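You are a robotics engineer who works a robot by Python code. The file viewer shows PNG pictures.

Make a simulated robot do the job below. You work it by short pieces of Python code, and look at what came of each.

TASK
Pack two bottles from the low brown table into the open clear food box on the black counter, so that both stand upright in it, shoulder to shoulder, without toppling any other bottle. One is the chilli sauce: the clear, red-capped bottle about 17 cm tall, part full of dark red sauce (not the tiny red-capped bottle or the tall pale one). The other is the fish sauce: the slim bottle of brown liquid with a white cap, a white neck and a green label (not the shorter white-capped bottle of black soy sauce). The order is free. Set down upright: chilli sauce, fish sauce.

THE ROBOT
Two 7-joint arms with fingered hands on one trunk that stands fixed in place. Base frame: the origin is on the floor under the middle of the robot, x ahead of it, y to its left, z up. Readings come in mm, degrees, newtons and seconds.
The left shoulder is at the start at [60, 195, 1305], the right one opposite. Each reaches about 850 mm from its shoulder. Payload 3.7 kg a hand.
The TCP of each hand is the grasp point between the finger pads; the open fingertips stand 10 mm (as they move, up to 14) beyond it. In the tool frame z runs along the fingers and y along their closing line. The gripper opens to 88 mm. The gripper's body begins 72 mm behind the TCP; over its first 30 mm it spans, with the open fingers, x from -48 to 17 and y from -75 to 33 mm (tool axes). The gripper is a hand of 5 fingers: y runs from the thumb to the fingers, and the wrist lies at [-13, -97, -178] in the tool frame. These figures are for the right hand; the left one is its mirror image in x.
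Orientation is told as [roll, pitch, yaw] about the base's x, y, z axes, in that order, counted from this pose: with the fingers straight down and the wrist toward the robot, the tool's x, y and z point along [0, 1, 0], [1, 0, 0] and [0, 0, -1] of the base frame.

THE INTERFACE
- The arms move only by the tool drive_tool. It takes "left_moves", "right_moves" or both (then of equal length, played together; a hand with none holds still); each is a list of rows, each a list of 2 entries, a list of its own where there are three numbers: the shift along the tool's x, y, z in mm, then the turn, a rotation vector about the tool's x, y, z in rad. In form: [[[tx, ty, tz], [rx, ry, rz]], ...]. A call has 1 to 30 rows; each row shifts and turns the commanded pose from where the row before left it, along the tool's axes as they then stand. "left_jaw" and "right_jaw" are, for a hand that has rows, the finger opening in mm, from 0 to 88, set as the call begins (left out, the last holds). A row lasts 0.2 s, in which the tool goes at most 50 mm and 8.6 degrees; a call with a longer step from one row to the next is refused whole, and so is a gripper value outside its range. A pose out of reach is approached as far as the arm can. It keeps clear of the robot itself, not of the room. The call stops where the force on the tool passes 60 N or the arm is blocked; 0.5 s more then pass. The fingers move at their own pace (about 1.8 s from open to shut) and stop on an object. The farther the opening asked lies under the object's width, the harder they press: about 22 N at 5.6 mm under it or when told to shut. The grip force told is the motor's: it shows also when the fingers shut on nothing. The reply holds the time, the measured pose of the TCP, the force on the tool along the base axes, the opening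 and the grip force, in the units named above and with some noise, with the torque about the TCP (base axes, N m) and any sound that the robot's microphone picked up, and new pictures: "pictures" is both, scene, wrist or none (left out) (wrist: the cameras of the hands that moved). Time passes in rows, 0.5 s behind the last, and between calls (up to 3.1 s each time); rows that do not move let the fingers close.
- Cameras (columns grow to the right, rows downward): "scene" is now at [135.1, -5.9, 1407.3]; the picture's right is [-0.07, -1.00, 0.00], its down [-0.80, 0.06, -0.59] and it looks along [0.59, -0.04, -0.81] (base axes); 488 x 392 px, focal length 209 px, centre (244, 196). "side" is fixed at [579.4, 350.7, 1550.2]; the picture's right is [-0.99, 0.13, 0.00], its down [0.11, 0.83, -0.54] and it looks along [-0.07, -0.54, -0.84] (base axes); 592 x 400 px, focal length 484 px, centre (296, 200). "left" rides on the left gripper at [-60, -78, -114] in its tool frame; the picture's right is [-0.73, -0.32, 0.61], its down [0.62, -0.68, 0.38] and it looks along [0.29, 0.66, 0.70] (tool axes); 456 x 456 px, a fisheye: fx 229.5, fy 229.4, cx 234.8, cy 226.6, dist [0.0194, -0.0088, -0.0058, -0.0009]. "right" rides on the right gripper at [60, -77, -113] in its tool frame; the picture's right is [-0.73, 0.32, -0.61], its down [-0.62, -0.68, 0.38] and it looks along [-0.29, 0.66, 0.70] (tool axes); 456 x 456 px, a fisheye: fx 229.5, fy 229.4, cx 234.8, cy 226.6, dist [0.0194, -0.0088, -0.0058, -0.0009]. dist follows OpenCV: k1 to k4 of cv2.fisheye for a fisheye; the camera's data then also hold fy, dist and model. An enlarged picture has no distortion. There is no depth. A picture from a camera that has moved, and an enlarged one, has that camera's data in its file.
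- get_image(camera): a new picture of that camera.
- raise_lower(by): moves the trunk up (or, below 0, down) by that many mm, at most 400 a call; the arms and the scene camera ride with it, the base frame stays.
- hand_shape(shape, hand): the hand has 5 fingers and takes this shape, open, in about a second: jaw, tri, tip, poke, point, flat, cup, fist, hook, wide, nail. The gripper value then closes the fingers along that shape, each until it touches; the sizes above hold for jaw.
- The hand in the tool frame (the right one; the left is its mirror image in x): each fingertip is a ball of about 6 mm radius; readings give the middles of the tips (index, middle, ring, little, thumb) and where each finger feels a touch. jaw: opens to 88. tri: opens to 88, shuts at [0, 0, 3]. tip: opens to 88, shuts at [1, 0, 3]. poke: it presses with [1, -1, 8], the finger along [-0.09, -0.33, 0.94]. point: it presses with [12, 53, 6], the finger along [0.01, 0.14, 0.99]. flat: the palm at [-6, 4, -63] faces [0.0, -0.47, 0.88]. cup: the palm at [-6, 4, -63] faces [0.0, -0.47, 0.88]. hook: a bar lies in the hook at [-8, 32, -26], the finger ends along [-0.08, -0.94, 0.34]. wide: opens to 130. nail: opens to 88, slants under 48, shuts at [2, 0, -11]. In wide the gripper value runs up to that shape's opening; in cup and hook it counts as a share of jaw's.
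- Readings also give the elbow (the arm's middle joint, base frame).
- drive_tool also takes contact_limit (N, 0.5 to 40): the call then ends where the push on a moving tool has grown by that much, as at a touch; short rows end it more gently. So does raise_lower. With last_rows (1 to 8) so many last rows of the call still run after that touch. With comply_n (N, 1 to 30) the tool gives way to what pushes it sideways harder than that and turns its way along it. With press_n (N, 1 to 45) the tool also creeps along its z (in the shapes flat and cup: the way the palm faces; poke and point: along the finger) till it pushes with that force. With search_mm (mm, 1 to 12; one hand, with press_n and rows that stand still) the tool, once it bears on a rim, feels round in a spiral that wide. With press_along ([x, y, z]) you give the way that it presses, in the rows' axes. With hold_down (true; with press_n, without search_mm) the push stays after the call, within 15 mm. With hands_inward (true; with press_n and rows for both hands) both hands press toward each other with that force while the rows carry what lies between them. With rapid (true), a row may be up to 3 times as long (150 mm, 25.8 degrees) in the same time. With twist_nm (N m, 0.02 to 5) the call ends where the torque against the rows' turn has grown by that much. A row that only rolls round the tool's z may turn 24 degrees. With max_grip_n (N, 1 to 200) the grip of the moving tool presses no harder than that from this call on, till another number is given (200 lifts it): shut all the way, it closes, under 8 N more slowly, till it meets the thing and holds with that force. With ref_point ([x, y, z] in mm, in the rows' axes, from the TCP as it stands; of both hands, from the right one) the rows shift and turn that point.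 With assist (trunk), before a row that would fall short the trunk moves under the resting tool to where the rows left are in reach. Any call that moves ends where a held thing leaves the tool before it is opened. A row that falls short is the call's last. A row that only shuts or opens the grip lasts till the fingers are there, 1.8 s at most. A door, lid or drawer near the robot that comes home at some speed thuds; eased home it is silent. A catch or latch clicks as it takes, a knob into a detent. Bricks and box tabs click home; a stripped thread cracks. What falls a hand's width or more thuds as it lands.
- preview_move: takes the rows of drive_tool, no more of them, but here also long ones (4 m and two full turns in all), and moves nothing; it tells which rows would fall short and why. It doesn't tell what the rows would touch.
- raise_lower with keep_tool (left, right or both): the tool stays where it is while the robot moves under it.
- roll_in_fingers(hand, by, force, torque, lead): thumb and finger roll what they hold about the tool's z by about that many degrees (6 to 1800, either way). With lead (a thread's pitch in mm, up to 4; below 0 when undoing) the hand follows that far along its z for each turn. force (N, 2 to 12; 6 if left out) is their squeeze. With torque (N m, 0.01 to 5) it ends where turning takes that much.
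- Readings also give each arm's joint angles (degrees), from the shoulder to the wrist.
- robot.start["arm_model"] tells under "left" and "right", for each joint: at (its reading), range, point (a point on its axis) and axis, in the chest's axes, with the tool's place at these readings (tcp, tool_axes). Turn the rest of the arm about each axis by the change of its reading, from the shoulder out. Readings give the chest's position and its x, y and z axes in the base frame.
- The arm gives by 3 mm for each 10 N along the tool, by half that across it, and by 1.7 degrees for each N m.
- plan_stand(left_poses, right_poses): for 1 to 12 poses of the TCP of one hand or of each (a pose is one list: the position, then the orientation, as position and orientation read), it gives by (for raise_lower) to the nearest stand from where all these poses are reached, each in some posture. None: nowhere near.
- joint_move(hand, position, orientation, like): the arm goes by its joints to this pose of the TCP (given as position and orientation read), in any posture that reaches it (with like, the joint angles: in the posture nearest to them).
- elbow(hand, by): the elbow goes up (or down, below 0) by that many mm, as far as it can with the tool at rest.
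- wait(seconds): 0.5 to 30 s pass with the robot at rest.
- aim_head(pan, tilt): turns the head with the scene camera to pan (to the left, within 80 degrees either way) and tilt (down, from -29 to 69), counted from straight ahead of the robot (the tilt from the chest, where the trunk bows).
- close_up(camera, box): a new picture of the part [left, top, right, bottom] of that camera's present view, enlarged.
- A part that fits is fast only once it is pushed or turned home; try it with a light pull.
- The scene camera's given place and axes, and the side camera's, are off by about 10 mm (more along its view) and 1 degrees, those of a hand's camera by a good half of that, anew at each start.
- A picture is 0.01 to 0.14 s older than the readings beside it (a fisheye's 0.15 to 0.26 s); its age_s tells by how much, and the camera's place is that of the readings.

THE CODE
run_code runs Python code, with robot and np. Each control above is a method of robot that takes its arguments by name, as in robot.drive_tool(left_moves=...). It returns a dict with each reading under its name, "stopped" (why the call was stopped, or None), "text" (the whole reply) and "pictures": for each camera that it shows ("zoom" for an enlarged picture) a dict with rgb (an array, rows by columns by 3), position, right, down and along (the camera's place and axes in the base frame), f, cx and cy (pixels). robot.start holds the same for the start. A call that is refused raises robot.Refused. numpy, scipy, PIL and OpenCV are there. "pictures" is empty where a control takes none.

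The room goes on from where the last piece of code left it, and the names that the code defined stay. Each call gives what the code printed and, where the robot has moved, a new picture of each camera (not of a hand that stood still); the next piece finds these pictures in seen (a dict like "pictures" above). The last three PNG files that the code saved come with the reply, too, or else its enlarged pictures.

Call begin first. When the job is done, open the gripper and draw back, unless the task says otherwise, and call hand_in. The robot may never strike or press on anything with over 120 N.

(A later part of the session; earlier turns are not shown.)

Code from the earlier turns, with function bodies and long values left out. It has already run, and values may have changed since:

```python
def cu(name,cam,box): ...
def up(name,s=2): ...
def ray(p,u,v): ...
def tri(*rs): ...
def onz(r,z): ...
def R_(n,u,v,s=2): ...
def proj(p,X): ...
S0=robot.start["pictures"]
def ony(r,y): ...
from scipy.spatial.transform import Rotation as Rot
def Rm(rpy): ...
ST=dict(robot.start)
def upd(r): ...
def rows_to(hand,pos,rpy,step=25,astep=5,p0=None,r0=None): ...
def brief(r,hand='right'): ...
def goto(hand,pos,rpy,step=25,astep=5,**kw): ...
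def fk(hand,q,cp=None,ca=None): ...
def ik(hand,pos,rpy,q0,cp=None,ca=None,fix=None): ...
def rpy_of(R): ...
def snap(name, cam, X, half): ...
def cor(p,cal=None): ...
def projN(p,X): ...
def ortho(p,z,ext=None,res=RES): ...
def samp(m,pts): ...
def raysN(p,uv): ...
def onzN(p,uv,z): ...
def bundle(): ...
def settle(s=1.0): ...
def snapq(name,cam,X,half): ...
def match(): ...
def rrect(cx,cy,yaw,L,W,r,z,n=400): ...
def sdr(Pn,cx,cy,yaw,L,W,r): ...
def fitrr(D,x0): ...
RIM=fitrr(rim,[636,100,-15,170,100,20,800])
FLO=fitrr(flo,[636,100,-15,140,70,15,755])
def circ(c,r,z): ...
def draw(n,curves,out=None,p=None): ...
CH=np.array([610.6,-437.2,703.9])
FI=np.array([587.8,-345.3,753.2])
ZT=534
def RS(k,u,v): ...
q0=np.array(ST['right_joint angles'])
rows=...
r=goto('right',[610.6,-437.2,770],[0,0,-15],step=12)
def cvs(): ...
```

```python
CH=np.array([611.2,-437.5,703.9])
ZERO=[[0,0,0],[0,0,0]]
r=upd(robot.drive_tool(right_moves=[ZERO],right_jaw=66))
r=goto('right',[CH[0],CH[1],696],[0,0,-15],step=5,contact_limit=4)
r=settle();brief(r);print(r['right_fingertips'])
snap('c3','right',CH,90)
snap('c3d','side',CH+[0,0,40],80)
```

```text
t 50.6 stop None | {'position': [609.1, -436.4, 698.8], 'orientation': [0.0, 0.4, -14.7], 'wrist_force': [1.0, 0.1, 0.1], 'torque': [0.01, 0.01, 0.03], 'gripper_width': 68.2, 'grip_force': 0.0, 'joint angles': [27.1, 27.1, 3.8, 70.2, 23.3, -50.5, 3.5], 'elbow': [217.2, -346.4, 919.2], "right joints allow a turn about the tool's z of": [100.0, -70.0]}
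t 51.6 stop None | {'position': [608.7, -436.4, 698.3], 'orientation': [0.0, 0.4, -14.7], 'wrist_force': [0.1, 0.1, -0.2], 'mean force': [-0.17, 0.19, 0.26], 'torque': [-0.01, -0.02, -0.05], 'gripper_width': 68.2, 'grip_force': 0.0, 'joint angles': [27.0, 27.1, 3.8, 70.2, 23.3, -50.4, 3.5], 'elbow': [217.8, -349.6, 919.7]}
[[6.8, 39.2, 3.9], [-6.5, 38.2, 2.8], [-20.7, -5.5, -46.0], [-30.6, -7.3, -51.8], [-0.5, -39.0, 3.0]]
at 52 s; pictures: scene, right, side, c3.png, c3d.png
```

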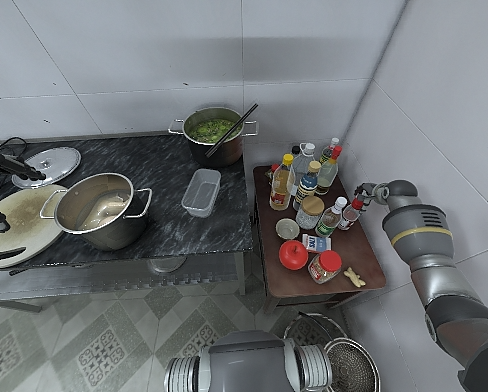

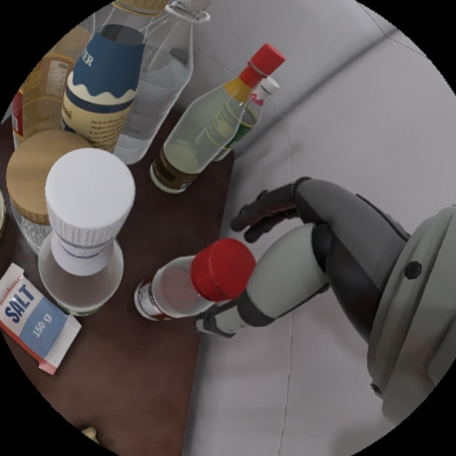

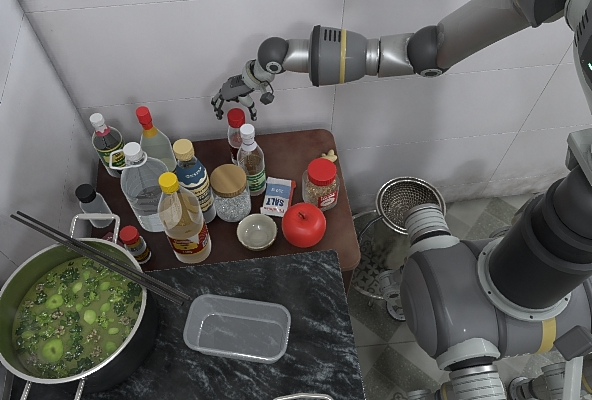

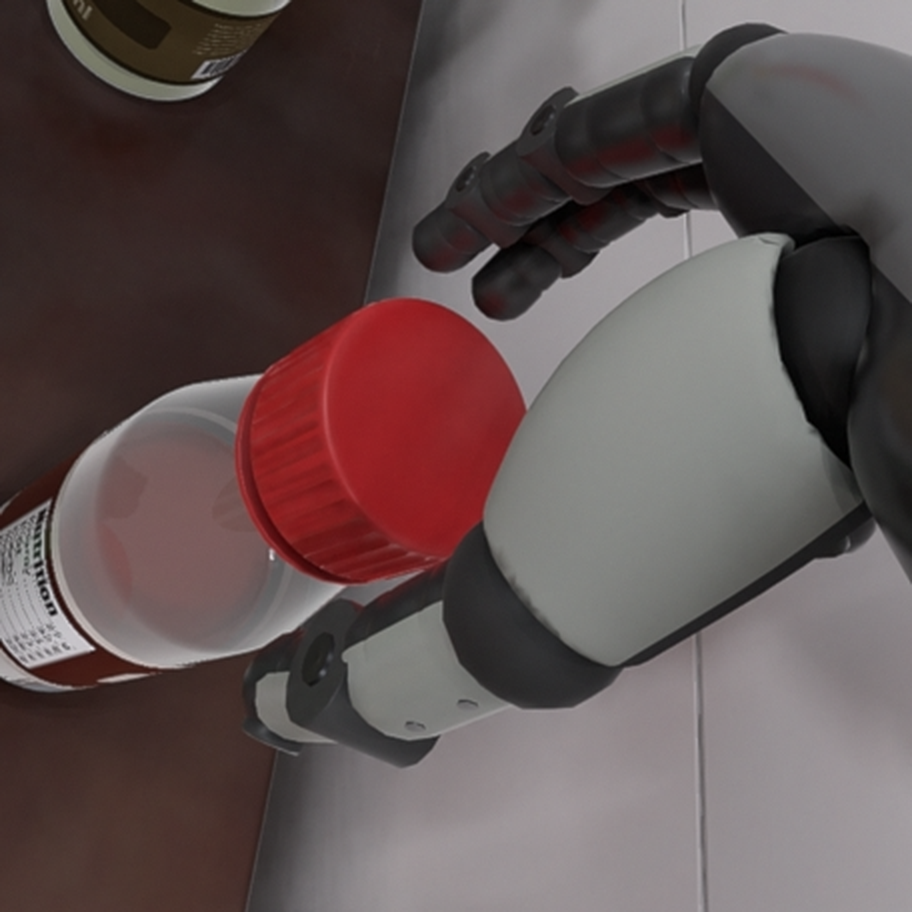

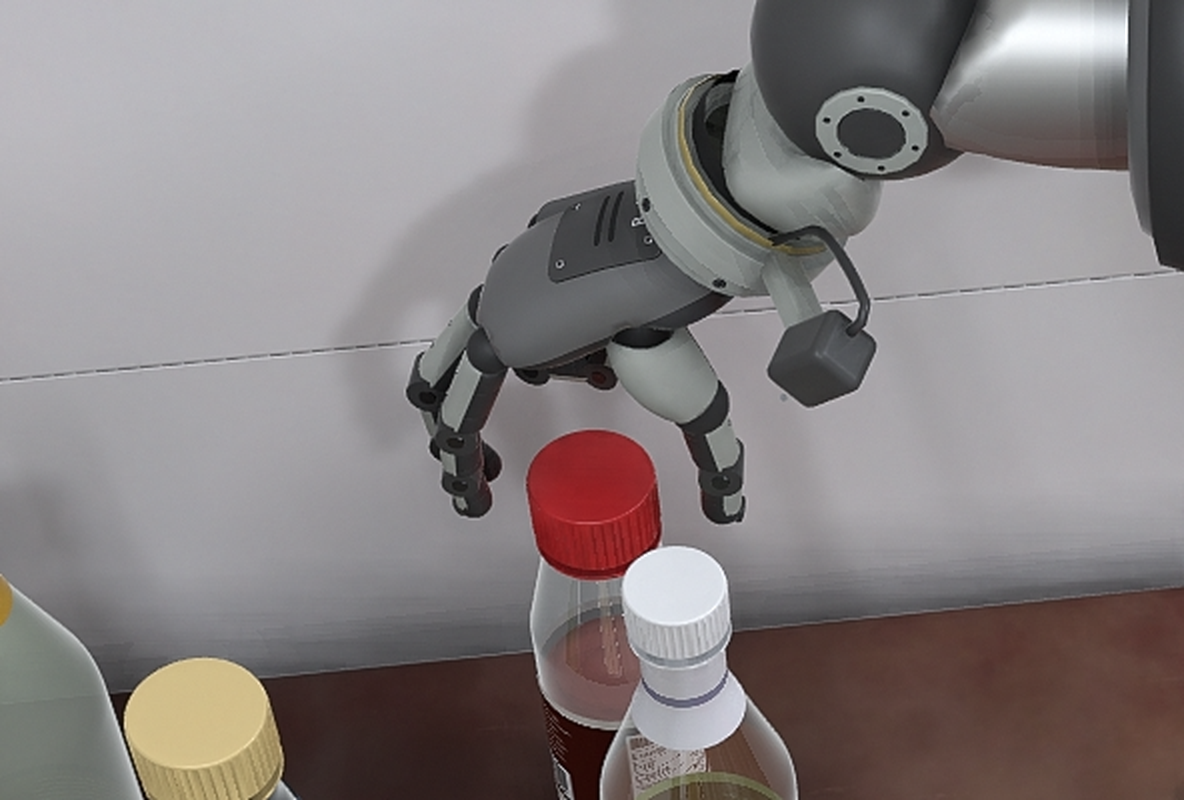

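```python
r=goto('right',[CH[0],CH[1],694],[0,0,-15],step=2,contact_limit=4)
r=settle();brief(r)
def tipsW(hand='right'):
    return np.array(ST[hand+'_position'])+np.array(ST[hand+'_fingertips'])@Rm(ST[hand+'_orientation']).T
snap('c3','right',CH,90)
snap('c3d','side',CH+[0,0,20],50)
T=tipsW();print(T.round(1))
cv=[circ(CH,19.5,CH[2]),circ(CH,20,CH[2]-24)]+[circ(t,6,t[2]) for t in T[[0,1,4]]]
draw('c3',cv);draw('c3d',cv)
```

```text
t 52.7 stop None | {'position': [613.4, -438.4, 694.1], 'orientation': [0.0, -0.1, -15.2], 'wrist_force': [0.9, 0.6, -0.3], 'torque': [0.0, 0.04, 0.02], 'gripper_width': 68.2, 'grip_force': 0.1, 'joint angles': [27.8, 26.7, 3.7, 68.6, 22.9, -49.1, 3.5], 'elbow': [220.9, -345.8, 922.3], "right joints allow a turn about the tool's z of": [100.0, -60.0]}
t 53.7 stop None | {'position': [613.4, -438.3, 693.8], 'orientation': [0.0, -0.1, -15.2], 'wrist_force': [-0.4, 0.6, 0.1], 'mean force': [0.1, -0.16, -0.03], 'torque': [0.05, 0.01, 0.01], 'gripper_width': 68.2, 'grip_force': 0.1, 'joint angles': [27.7, 26.7, 3.7, 68.6, 22.9, -49.1, 3.5], 'elbow': [221.3, -346.2, 920.7]}
[[ 653.  -442.   690. ]
 [ 648.6 -454.6  691.1]
 [ 602.6 -456.8  739.8]
 [ 598.2 -465.9  745.6]
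 [ 575.6 -428.6  690.7]]
at 54 s; pictures: scene, right, side, c3d.png, c3_o.png, c3d_o.png
```

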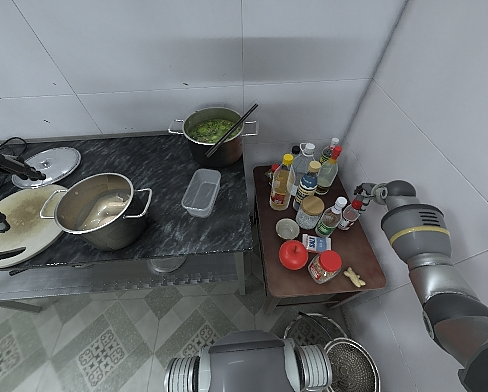

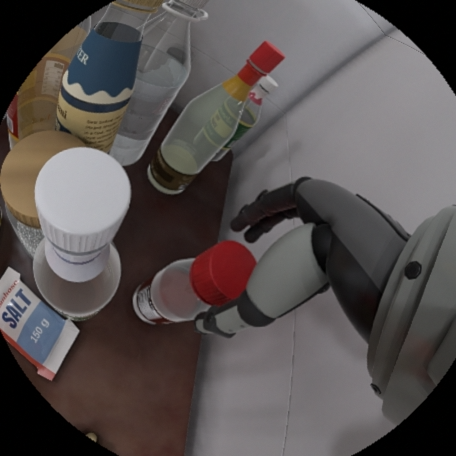

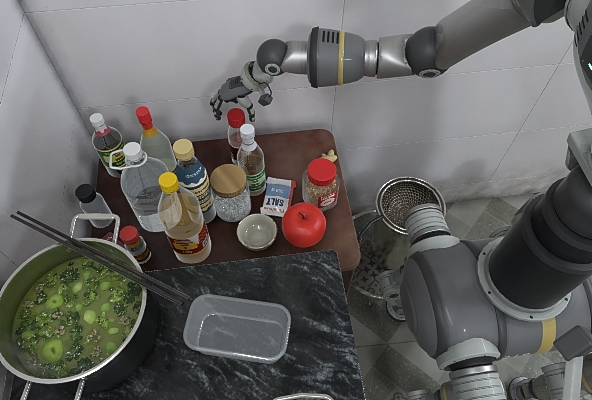

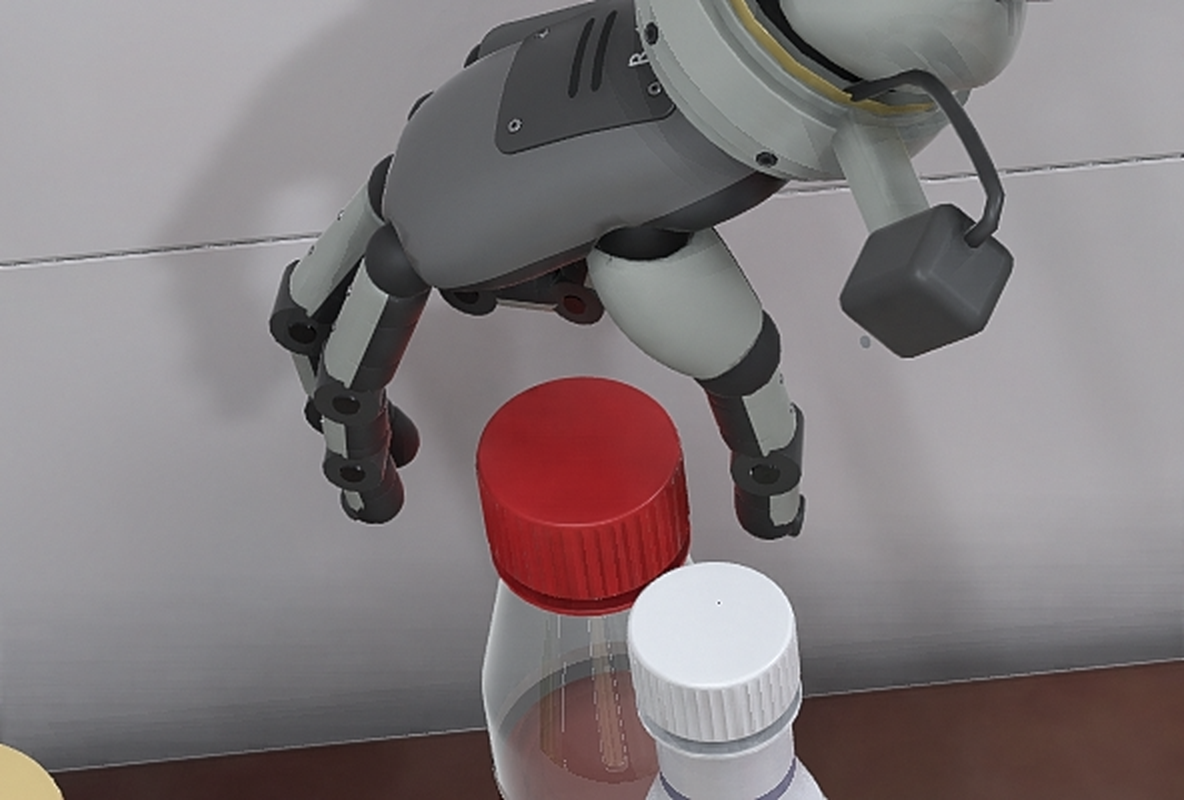

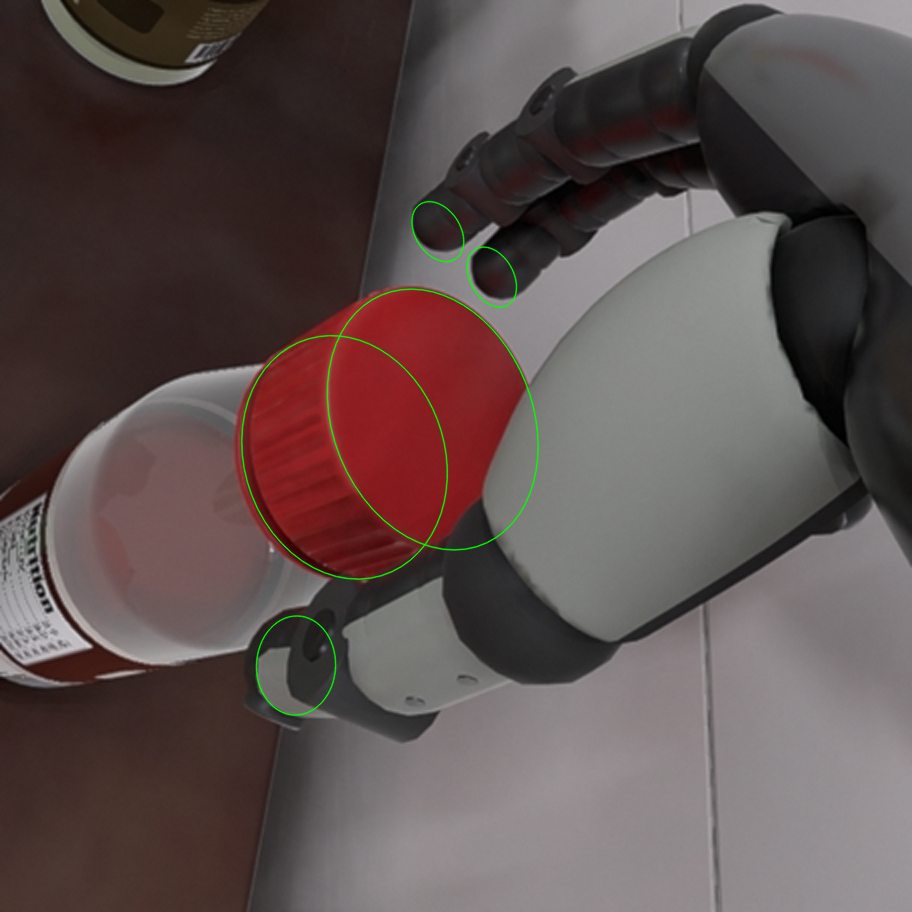

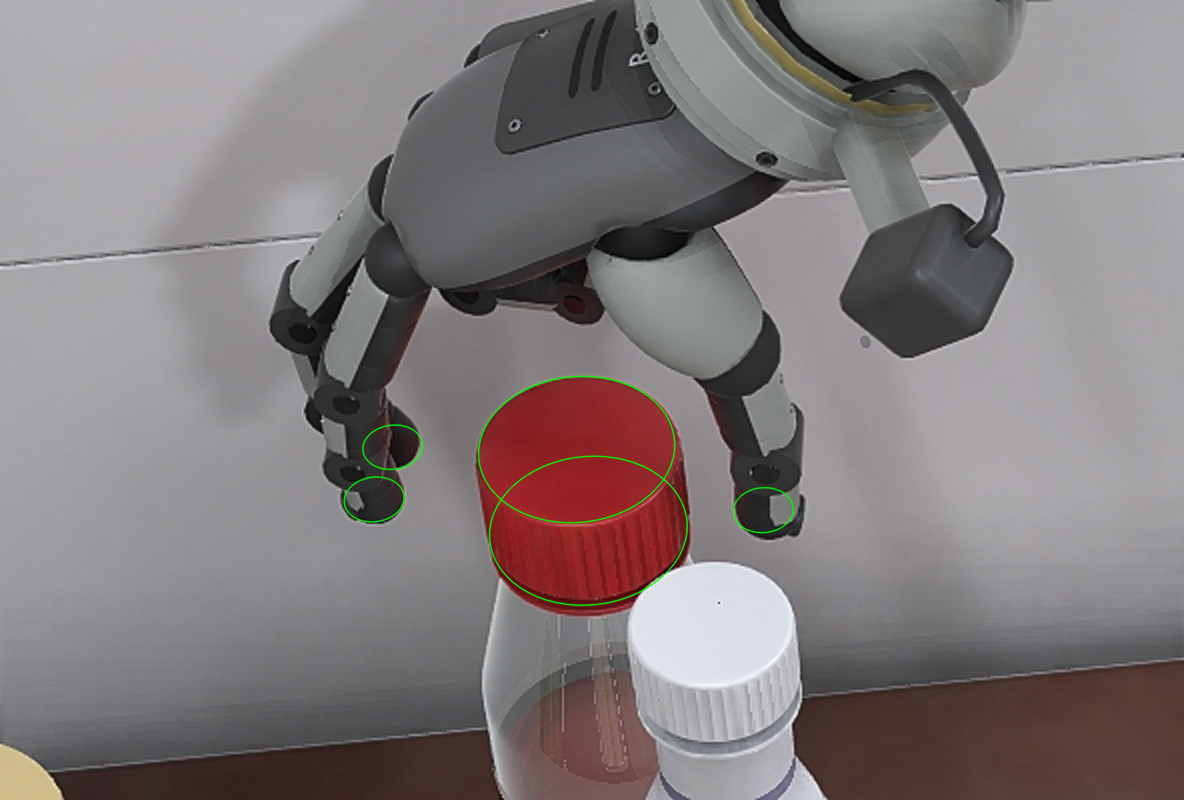

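```python
r=upd(robot.drive_tool(right_moves=[[[0,-2,0],[0,0,0]],ZERO,ZERO]));brief(r)
r=upd(robot.drive_tool(right_moves=[ZERO],right_jaw=48));brief(r)
r=upd(robot.drive_tool(right_moves=[ZERO]*4,right_jaw=0,max_grip_n=6));brief(r);print(r['right_fingertips'])
r=upd(robot.drive_tool(right_moves=[ZERO]*4,right_jaw=0,max_grip_n=22));print(r['text'])
snap('c4','right',CH,90)
snap('c4d','side',CH+[0,0,20],50)
```

```text
t 54.4 stop None | {'position': [611.6, -438.4, 695.5], 'orientation': [0.0, -0.1, -15.2], 'wrist_force': [0.7, -0.4, -0.1], 'mean force': [-0.08, 0.08, 0.05], 'torque': [-0.05, -0.01, -0.01], 'gripper_width': 68.2, 'grip_force': 0.1, 'joint angles': [27.4, 26.7, 3.8, 69.0, 22.8, -49.2, 3.7], 'elbow': [221.4, -344.3, 919.5], "right joints allow a turn about the tool's z of": [100.0, -70.0]}
t 56.0 stop None | {'position': [611.5, -438.4, 695.4], 'orientation': [0.0, -0.1, -15.2], 'wrist_force': [0.2, 0.7, -0.6], 'mean force': [-0.11, 0.01, -0.25], 'torque': [0.01, -0.01, 0.01], 'gripper_width': 47.2, 'grip_force': 0.1, 'joint angles': [27.4, 26.7, 3.8, 69.0, 22.9, -49.2, 3.7], 'elbow': [221.4, -344.3, 919.5], "right joints allow a turn about the tool's z of": [100.0, -70.0]}
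t 57.7 stop None | {'position': [611.5, -438.4, 695.2], 'orientation': [0.0, -0.1, -15.2], 'wrist_force': [0.4, 0.3, -0.1], 'mean force': [-0.11, -0.14, -0.03], 'torque': [-0.01, 0.01, 0.01], 'gripper_width': 35.0, 'grip_force': 6.2, 'joint angles': [27.4, 26.7, 3.8, 69.0, 22.9, -49.1, 3.7], 'elbow': [221.4, -344.3, 919.5], "right joints allow a turn about the tool's z of": [100.0, -70.0]}
[[7.3, 23.2, 3.0], [-7.9, 23.4, 2.7], [-21.2, -5.5, -51.1], [-31.1, -6.6, -55.9], [-0.3, -24.1, 2.3]]
t: 58.7
left_position: [440.4, 340.3, 1051.3]
left_orientation: [0.1, 0.1, 0.1]
left_wrist_force: [0.0, -0.1, -0.5]
left_mean force: [0.01, -0.11, 0.07]
left_torque: [-0.04, 0.0, -0.03]
left_gripper_width: 87.5
left_grip_force: 0.0
left_shape: jaw
left_fingertips: [[-4.9, 48.5, 2.2], [8.7, 49.6, 3.7], [23.1, 50.5, -0.3], [36.1, 48.0, -16.3], [-0.5, -50.7, 1.5]]
left_joint angles: [9.1, 60.3, 28.3, 140.6, 63.1, -96.5, 31.7]
left_elbow: [135.5, 492.2, 1045.1]
right_position: [611.5, -438.4, 695.3]
right_orientation: [0.0, -0.1, -15.2]
right_wrist_force: [0.2, -0.2, -0.3]
right_mean force: [0.07, -0.14, 0.03]
right_torque: [-0.01, 0.03, 0.02]
right_gripper_width: 29.2
right_grip_force: 22.4
right_shape: tri
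right_fingertips: [[8.6, 22.1, 3.7], [-7.3, 21.8, 2.8], [-20.3, -3.3, -54.6], [-31.3, -4.5, -59.2], [-0.4, -22.5, 1.5]]
right_touch: [[6.5, 20.1, 2.9], [-6.5, 19.2, 2.5], -, -, [0.7, -20.3, 2.0]]
right_joint angles: [27.4, 26.7, 3.8, 69.0, 22.9, -49.1, 3.7]
right_elbow: [221.4, -344.3, 919.5]
right joints allow a turn about the tool's z of: [100.0, -70.0]
trunk travel left (down, up): [-221.0, 194.0]
chest position: [102.9, 0.6, 1204.6]
chest axes: [[0.9706, 0.0, -0.2405], [0.0, 1.0, 0.0], [0.2405, 0.0, 0.9706]]
head pan, tilt: [-4.1, 53.7]
at 59 s; pictures: scene, right, side, c4.png, c4d.png
```

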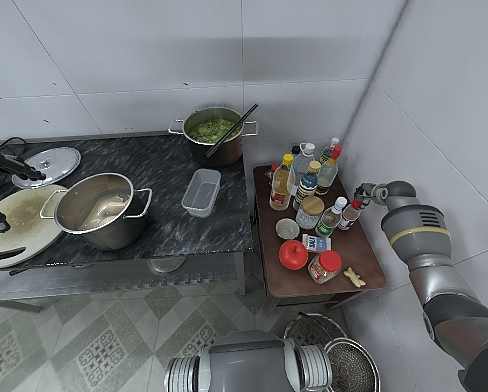

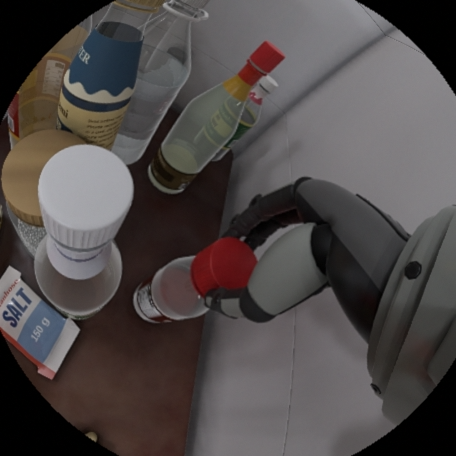

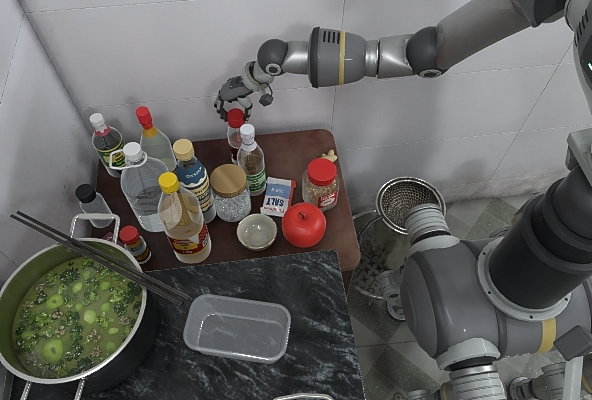

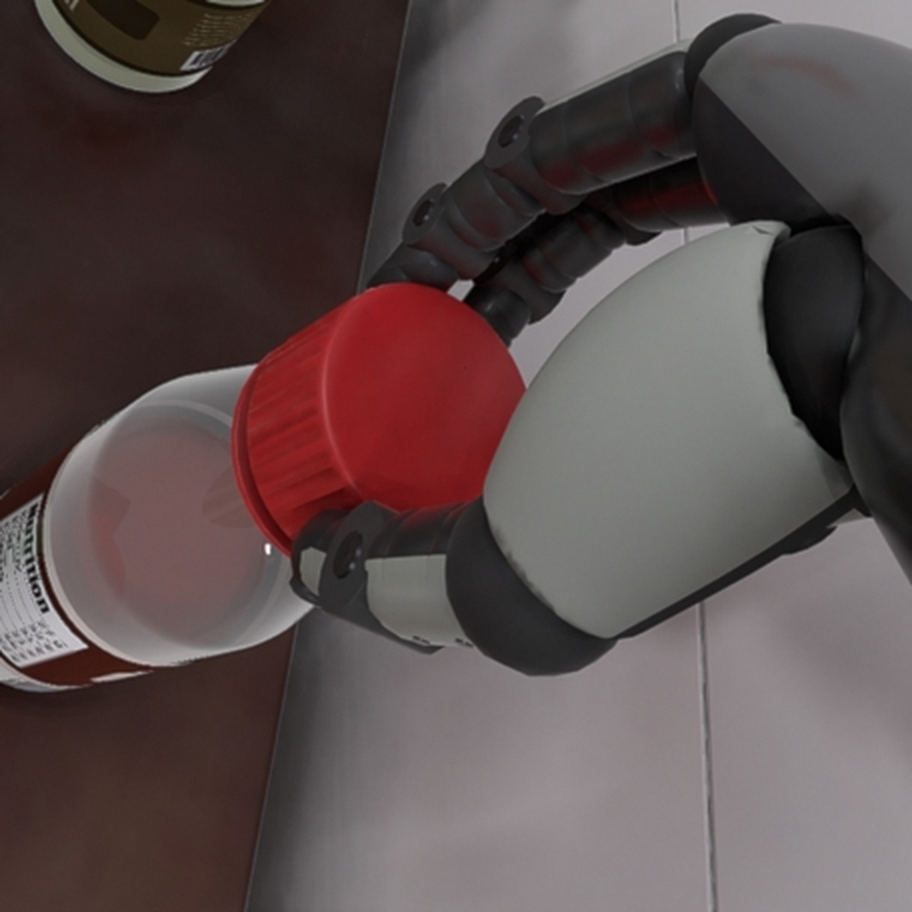

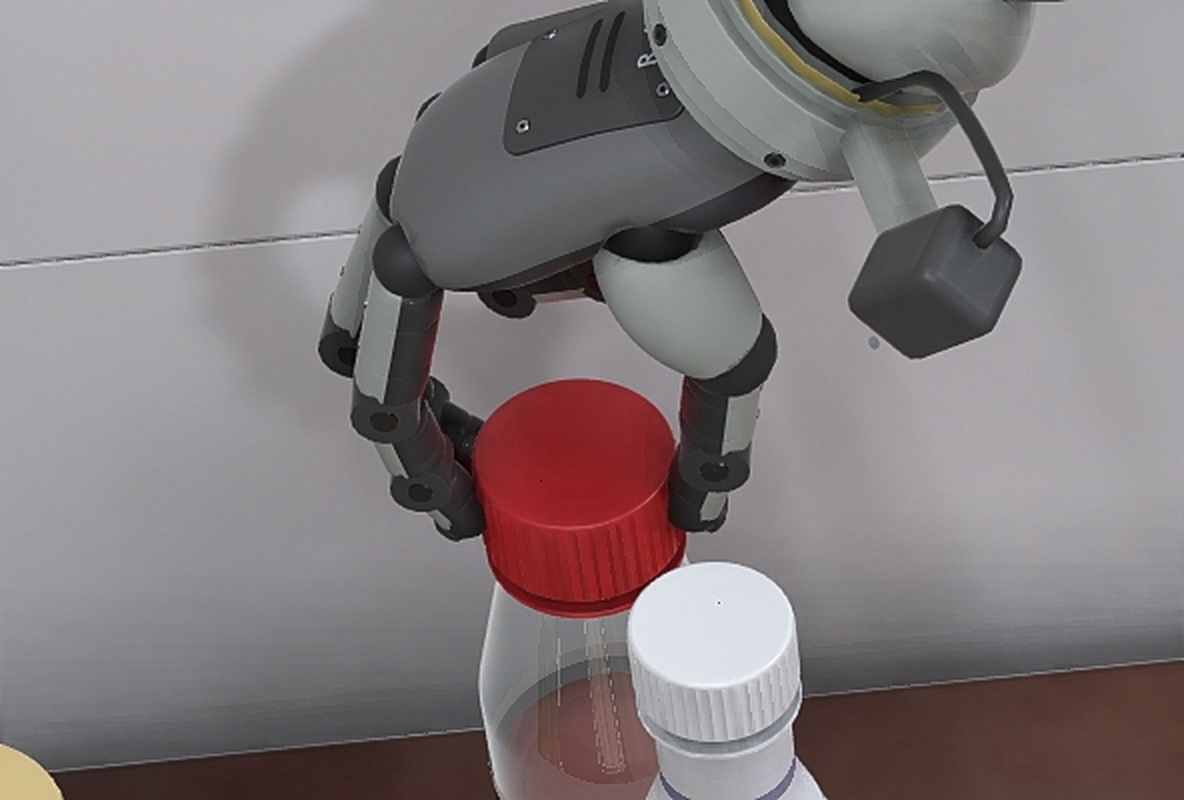

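```python
G_CH=np.array(ST['right_position'])
r=upd(robot.drive_tool(right_moves=[[[0,0,-3],[0,0,0]]]*4+[[[0,0,-7],[0,0,0]]]*4))
r=settle();brief(r);print(r.get('right_touch'))
snap('c5','right',np.array(ST['right_position'])+[0,0,-50],80)
```

```text
t 61.7 stop None | {'position': [612.3, -436.6, 733.5], 'orientation': [0.0, -0.1, -15.2], 'wrist_force': [-0.6, 0.2, -1.7], 'mean force': [0.02, -0.29, -2.15], 'torque': [-0.01, -0.02, 0.03], 'gripper_width': 28.8, 'grip_force': 22.9, 'joint angles': [26.4, 28.3, 4.8, 76.8, 22.9, -56.0, 5.9], 'elbow': [213.2, -352.3, 922.3]}
[[7.4, 19.0, 3.2], [-5.7, 19.5, 3.5], None, None, [1.4, -19.9, 1.5]]
at 62 s; pictures: scene, right, side, c5.png
```

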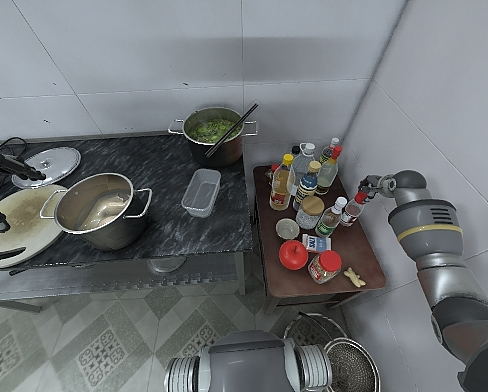

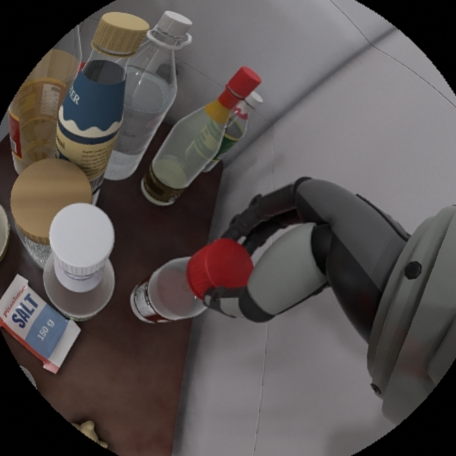

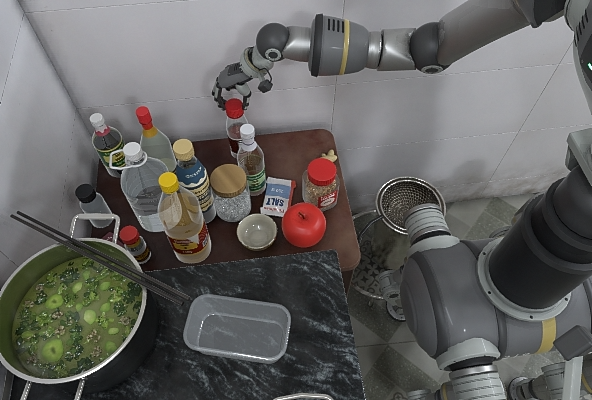

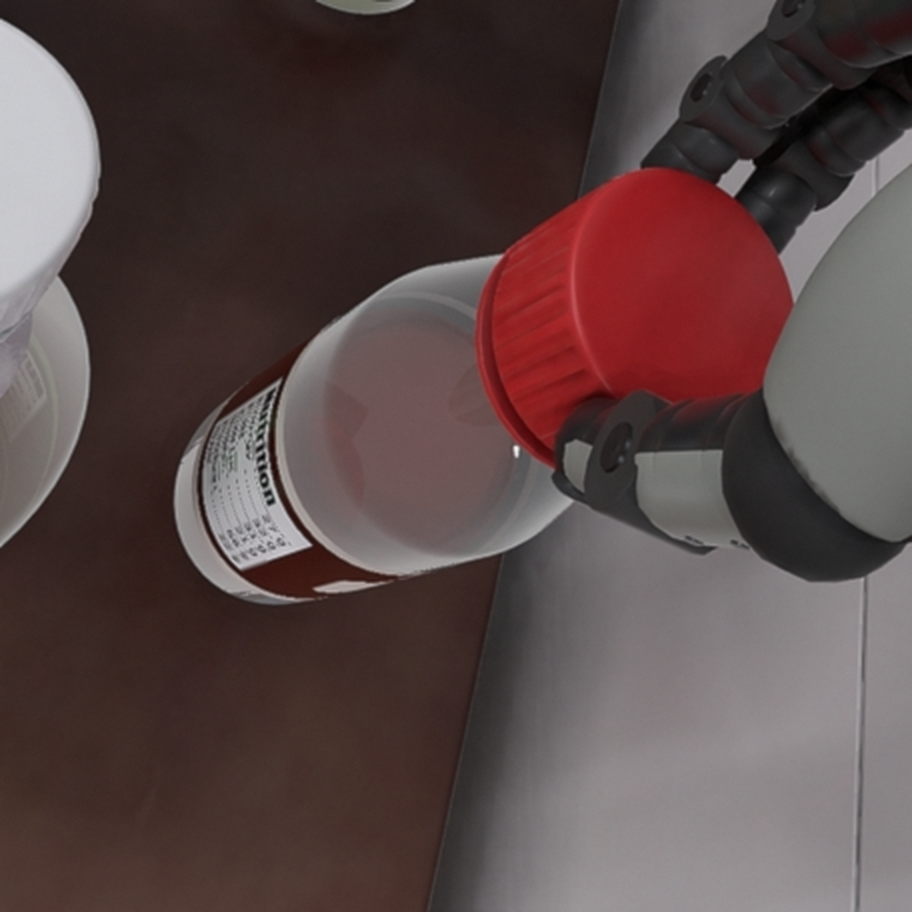

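```python
def srows(hand,pos,rpy,vmax=20,amax=4,p0=None,r0=None):
    p0=np.array(ST[hand+'_position'] if p0 is None else p0,float);Ra=Rm(ST[hand+'_orientation'] if r0 is None else r0)
    d=np.array(pos,float)-p0;rv=Rot.from_matrix(Ra.T@Rm(rpy)).as_rotvec()
    n=min(30,max(4,int(np.ceil(1.5*np.linalg.norm(d)/vmax)),int(np.ceil(1.5*np.degrees(np.linalg.norm(rv))/amax))))
    t=np.linspace(0,1,n+1);s=np.diff(3*t**2-2*t**3);rows=[];R=Ra
    for w in s:
        rows.append([list(map(float,R.T@d*w)),list(map(float,rv*w))]);R=R@Rot.from_rotvec(rv*w).as_matrix()
    return rows
def sgo(pos,rpy,vmax=20,hand='right',**kw):
    rows=srows(hand,pos,rpy,vmax)
    pv=robot.preview_move(**{hand+'_moves':rows})['text']
    if not pv.startswith('every row is in reach'): print(pv);raise RuntimeError('reach')
    r=upd(robot.drive_tool(**{hand+'_moves':rows},**kw));brief(r,hand);print('  touch',r.get(hand+'_touch'))
    if r['stopped'] and 'contact_limit' not in kw: raise RuntimeError(r['stopped'])
    return r
r=sgo([608,-437,850],[0,0,-15])
if r['right_elbow'][1]<-410: r=upd(robot.elbow(hand='right',by=-20));brief(r)
r=sgo([600,-425,955],[0,0,-15])
```

```text
t 64.0 stop None | {'position': [606.8, -437.8, 850.4], 'orientation': [0.0, -0.1, -15.2], 'wrist_force': [0.3, -0.2, -2.0], 'torque': [0.0, -0.01, 0.03], 'gripper_width': 28.2, 'grip_force': 22.0, 'joint angles': [27.9, 33.7, 7.8, 93.4, 26.1, -74.6, 10.1], 'elbow': [215.8, -382.0, 943.2], "right joints allow a turn about the tool's z of": [150.0, -120.0]}
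  touch [[7.2, 19.0, 2.3], [-5.5, 19.6, 2.7], None, None, [1.0, -20.4, 1.4]]
t 65.9 stop None | {'position': [599.5, -426.2, 956.8], 'orientation': [0.1, -0.1, -14.9], 'wrist_force': [0.5, 0.0, -1.7], 'torque': [0.0, 0.02, 0.0], 'gripper_width': 28.5, 'grip_force': 22.6, 'joint angles': [34.9, 37.2, 9.1, 103.3, 29.3, -91.0, 12.8], 'elbow': [242.8, -399.9, 966.7], "right joints allow a turn about the tool's z of": [200.0, -180.0]}
  touch [[5.3, 18.8, 3.4], [-6.1, 19.6, 2.7], None, None, [0.3, -19.9, 1.9]]
at 66 s; pictures: scene, right, side
```

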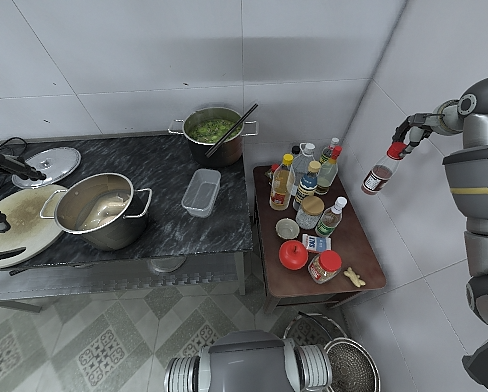

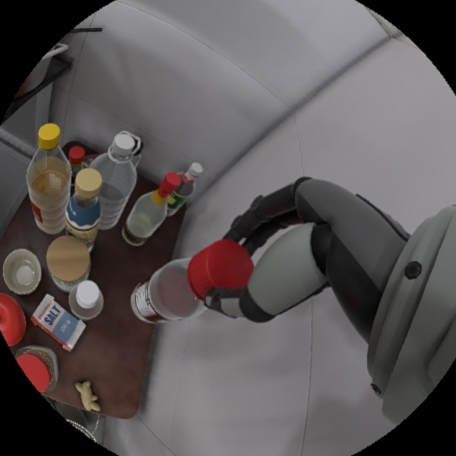

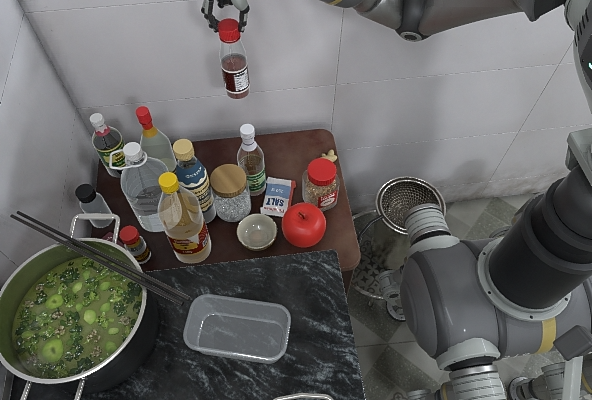

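```python
r=sgo([615,-220,1005],[0,0,0],vmax=25)
r=sgo([633,104.5,1005],[0,0,20],vmax=25)
brief(settle())
def bottle_curves(top,bot,rc,rb,hc): 
    top=np.array(top);bot=np.array(bot);u=(bot-top)/np.linalg.norm(bot-top)
    return [circ(top,rc,top[2]),circ(top+u*hc,rc,(top+u*hc)[2]),circ(bot,rb,bot[2]+3),circ(bot-u*80,rb,(bot-u*80)[2])]
tcp=np.array(ST['right_position'])
snap('e1','right',tcp+[0,0,-120],95)
snap('e1d','side',tcp+[0,0,-130],110)
snap('e1s','scene',tcp+[0,0,-130],55)
cv=bottle_curves(tcp+[0,0,8.6],tcp+[0,0,8.6-170],19.5,27,24)+[rrect(*RIM),rrect(*FLO)]
for n in ['e1','e1d','e1s']:draw(n,cv)
```

```text
t 68.8 stop None | {'position': [616.9, -218.7, 1002.8], 'orientation': [-0.1, 0.2, 0.0], 'wrist_force': [-0.3, -0.1, -2.5], 'torque': [-0.02, 0.0, 0.01], 'gripper_width': 27.2, 'grip_force': 21.9, 'joint angles': [48.6, 24.3, -12.2, 113.6, 23.9, -104.5, 20.6], 'elbow': [317.6, -325.8, 966.8], "right joints allow a turn about the tool's z of": [30.0, -200.0]}
  touch [[7.1, 18.7, 3.1], [-6.2, 19.4, 3.9], None, None, [-0.5, -20.1, 2.9]]
t 73.3 stop None | {'position': [631.9, 106.1, 1003.9], 'orientation': [-0.2, 0.0, 19.8], 'wrist_force': [0.3, -0.2, -2.2], 'torque': [0.01, 0.01, 0.01], 'gripper_width': 27.8, 'grip_force': 22.2, 'joint angles': [73.1, 2.4, -53.7, 89.8, 27.5, -92.2, 40.0], 'elbow': [416.2, -189.0, 1047.8], "right joints allow a turn about the tool's z of": [50.0, -120.0]}
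  touch [[5.3, 19.1, 3.7], [-7.7, 19.2, 3.3], None, None, [-0.5, -19.8, 2.3]]
t 74.3 stop None | {'position': [631.9, 105.6, 1004.1], 'orientation': [-0.2, 0.0, 19.8], 'wrist_force': [0.2, -0.5, -1.7], 'mean force': [0.18, 0.06, -2.1], 'torque': [-0.01, -0.03, 0.01], 'gripper_width': 27.8, 'grip_force': 21.6, 'joint angles': [73.1, 2.5, -53.7, 89.9, 27.6, -92.2, 40.0], 'elbow': [416.2, -189.0, 1047.8]}
at 74 s; pictures: scene, right, side, e1_o.png, e1d_o.png, e1s_o.png
```

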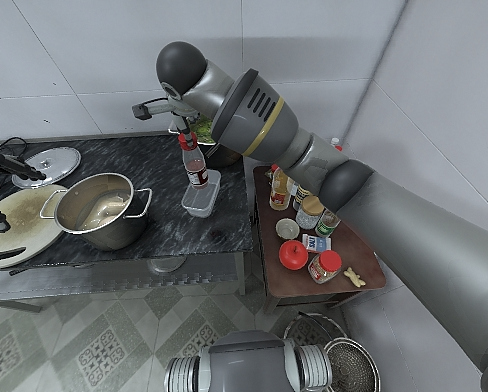

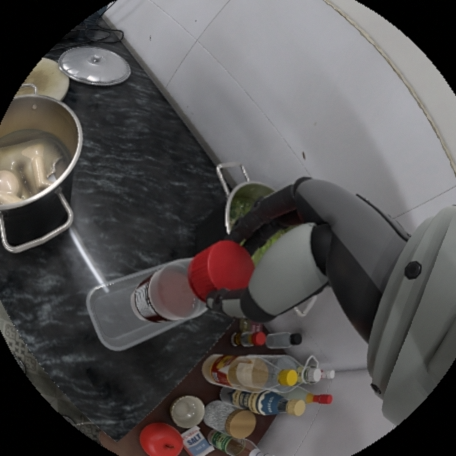

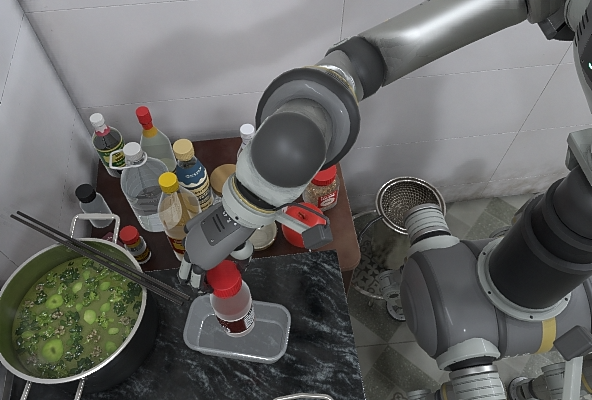

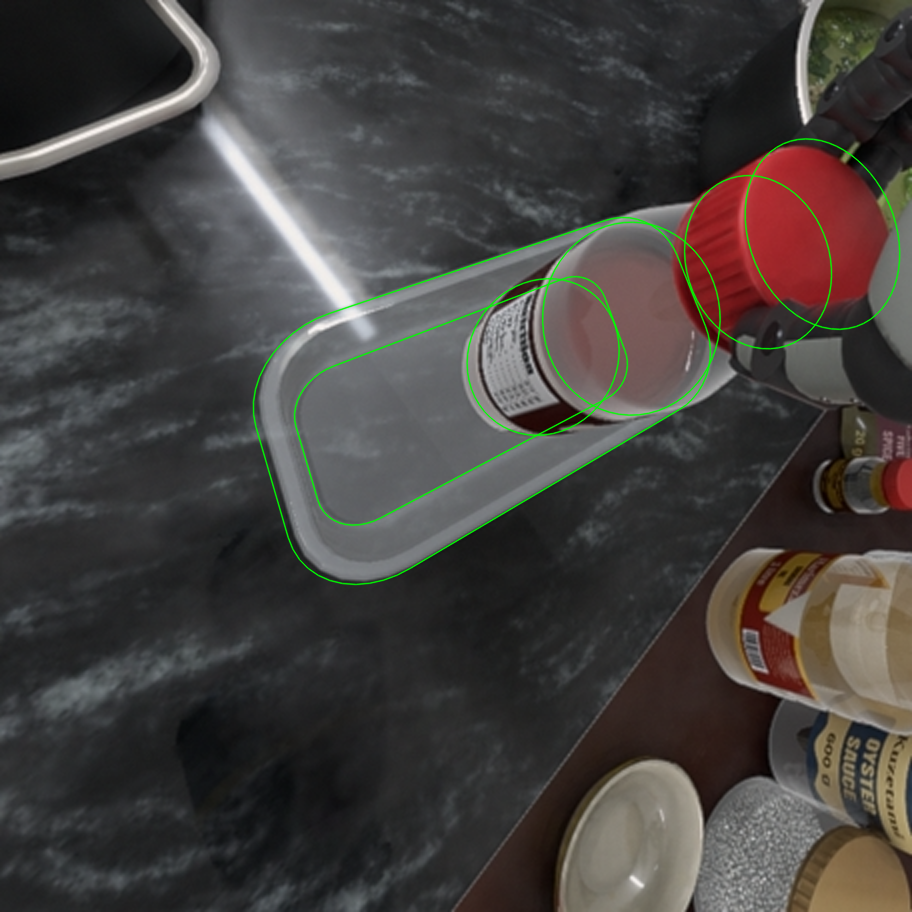

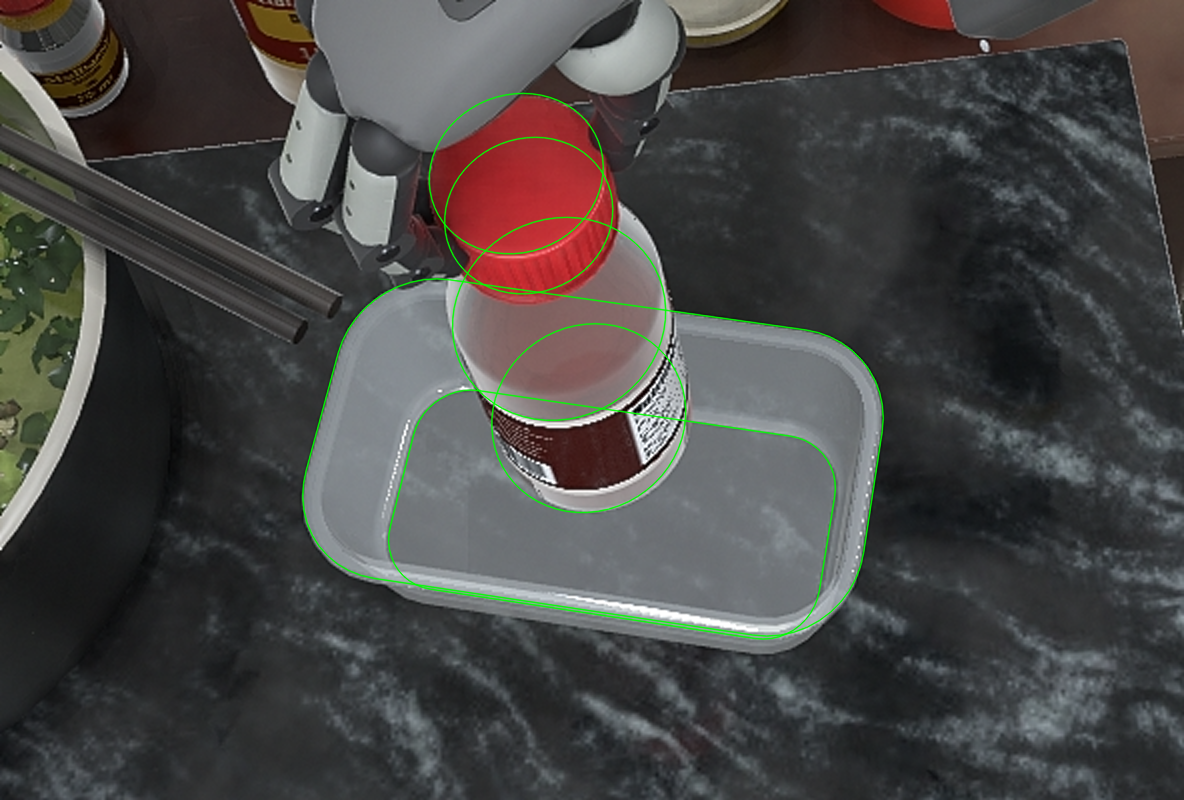

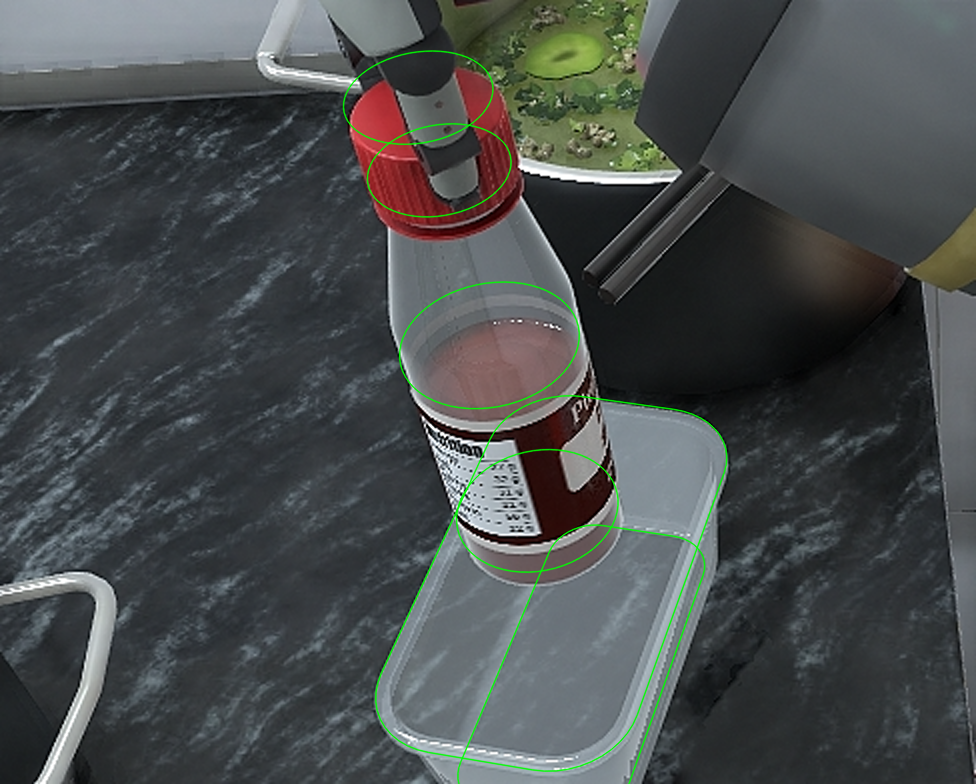

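```python
BC=np.array([633.3,104.5]);AX=np.array([np.cos(np.radians(-15.9)),np.sin(np.radians(-15.9))]);NX=np.array([-AX[1],AX[0]])
def bp(s,t=0): return BC+s*AX+t*NX
r=goto('right',[*bp(5),928],[0,0,20],step=5,contact_limit=3)
if not r['stopped']: r=goto('right',[*bp(29),925],[0,0,20],step=3,contact_limit=3)
brief(settle())
tcp=np.array(ST['right_position']);print('s,t',(tcp[:2]-BC)@AX,(tcp[:2]-BC)@NX)
snap('e2','right',tcp+[-15,0,-110],105)
snap('e2d','side',tcp+[-15,0,-100],100)
snap('e2s','scene',tcp+[-15,0,-100],50)
cv=bottle_curves(tcp+[0,0,8.6],tcp+[0,0,8.6-170],19.5,27,24)+[rrect(*RIM),rrect(*FLO)]
for n in ['e2','e2d','e2s']:draw(n,cv)
```

```text
t 78.0 stop None | {'position': [636.3, 102.6, 928.7], 'orientation': [-0.2, 0.0, 19.8], 'wrist_force': [-0.8, 0.1, -1.3], 'torque': [0.02, 0.02, -0.02], 'gripper_width': 27.4, 'grip_force': 22.0, 'joint angles': [67.4, 4.3, -57.3, 86.7, 23.9, -83.2, 40.2], 'elbow': [400.9, -195.2, 1016.7], "right joints allow a turn about the tool's z of": [80.0, -110.0]}
t 80.3 stop None | {'position': [664.5, 94.2, 923.1], 'orientation': [0.4, -0.2, 20.3], 'wrist_force': [-0.4, 0.4, -2.8], 'torque': [0.03, -0.01, 0.04], 'gripper_width': 28.4, 'grip_force': 21.8, 'joint angles': [68.5, 4.0, -56.1, 81.0, 25.5, -78.8, 36.7], 'elbow': [403.2, -194.3, 1021.8], "right joints allow a turn about the tool's z of": [90.0, -90.0]}
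t 81.3 stop None | {'position': [664.7, 94.3, 923.1], 'orientation': [0.4, -0.2, 20.3], 'wrist_force': [1.0, 0.9, -2.4], 'mean force': [-0.01, -0.06, -1.83], 'torque': [0.0, 0.01, -0.02], 'gripper_width': 28.4, 'grip_force': 21.7, 'joint angles': [68.5, 4.0, -56.1, 80.9, 25.5, -78.8, 36.7], 'elbow': [402.6, -191.2, 1021.6]}
s,t 32.99306115050813 -1.207441890459554
at 81 s; pictures: scene, right, side, e2_o.png, e2d_o.png, e2s_o.png
```

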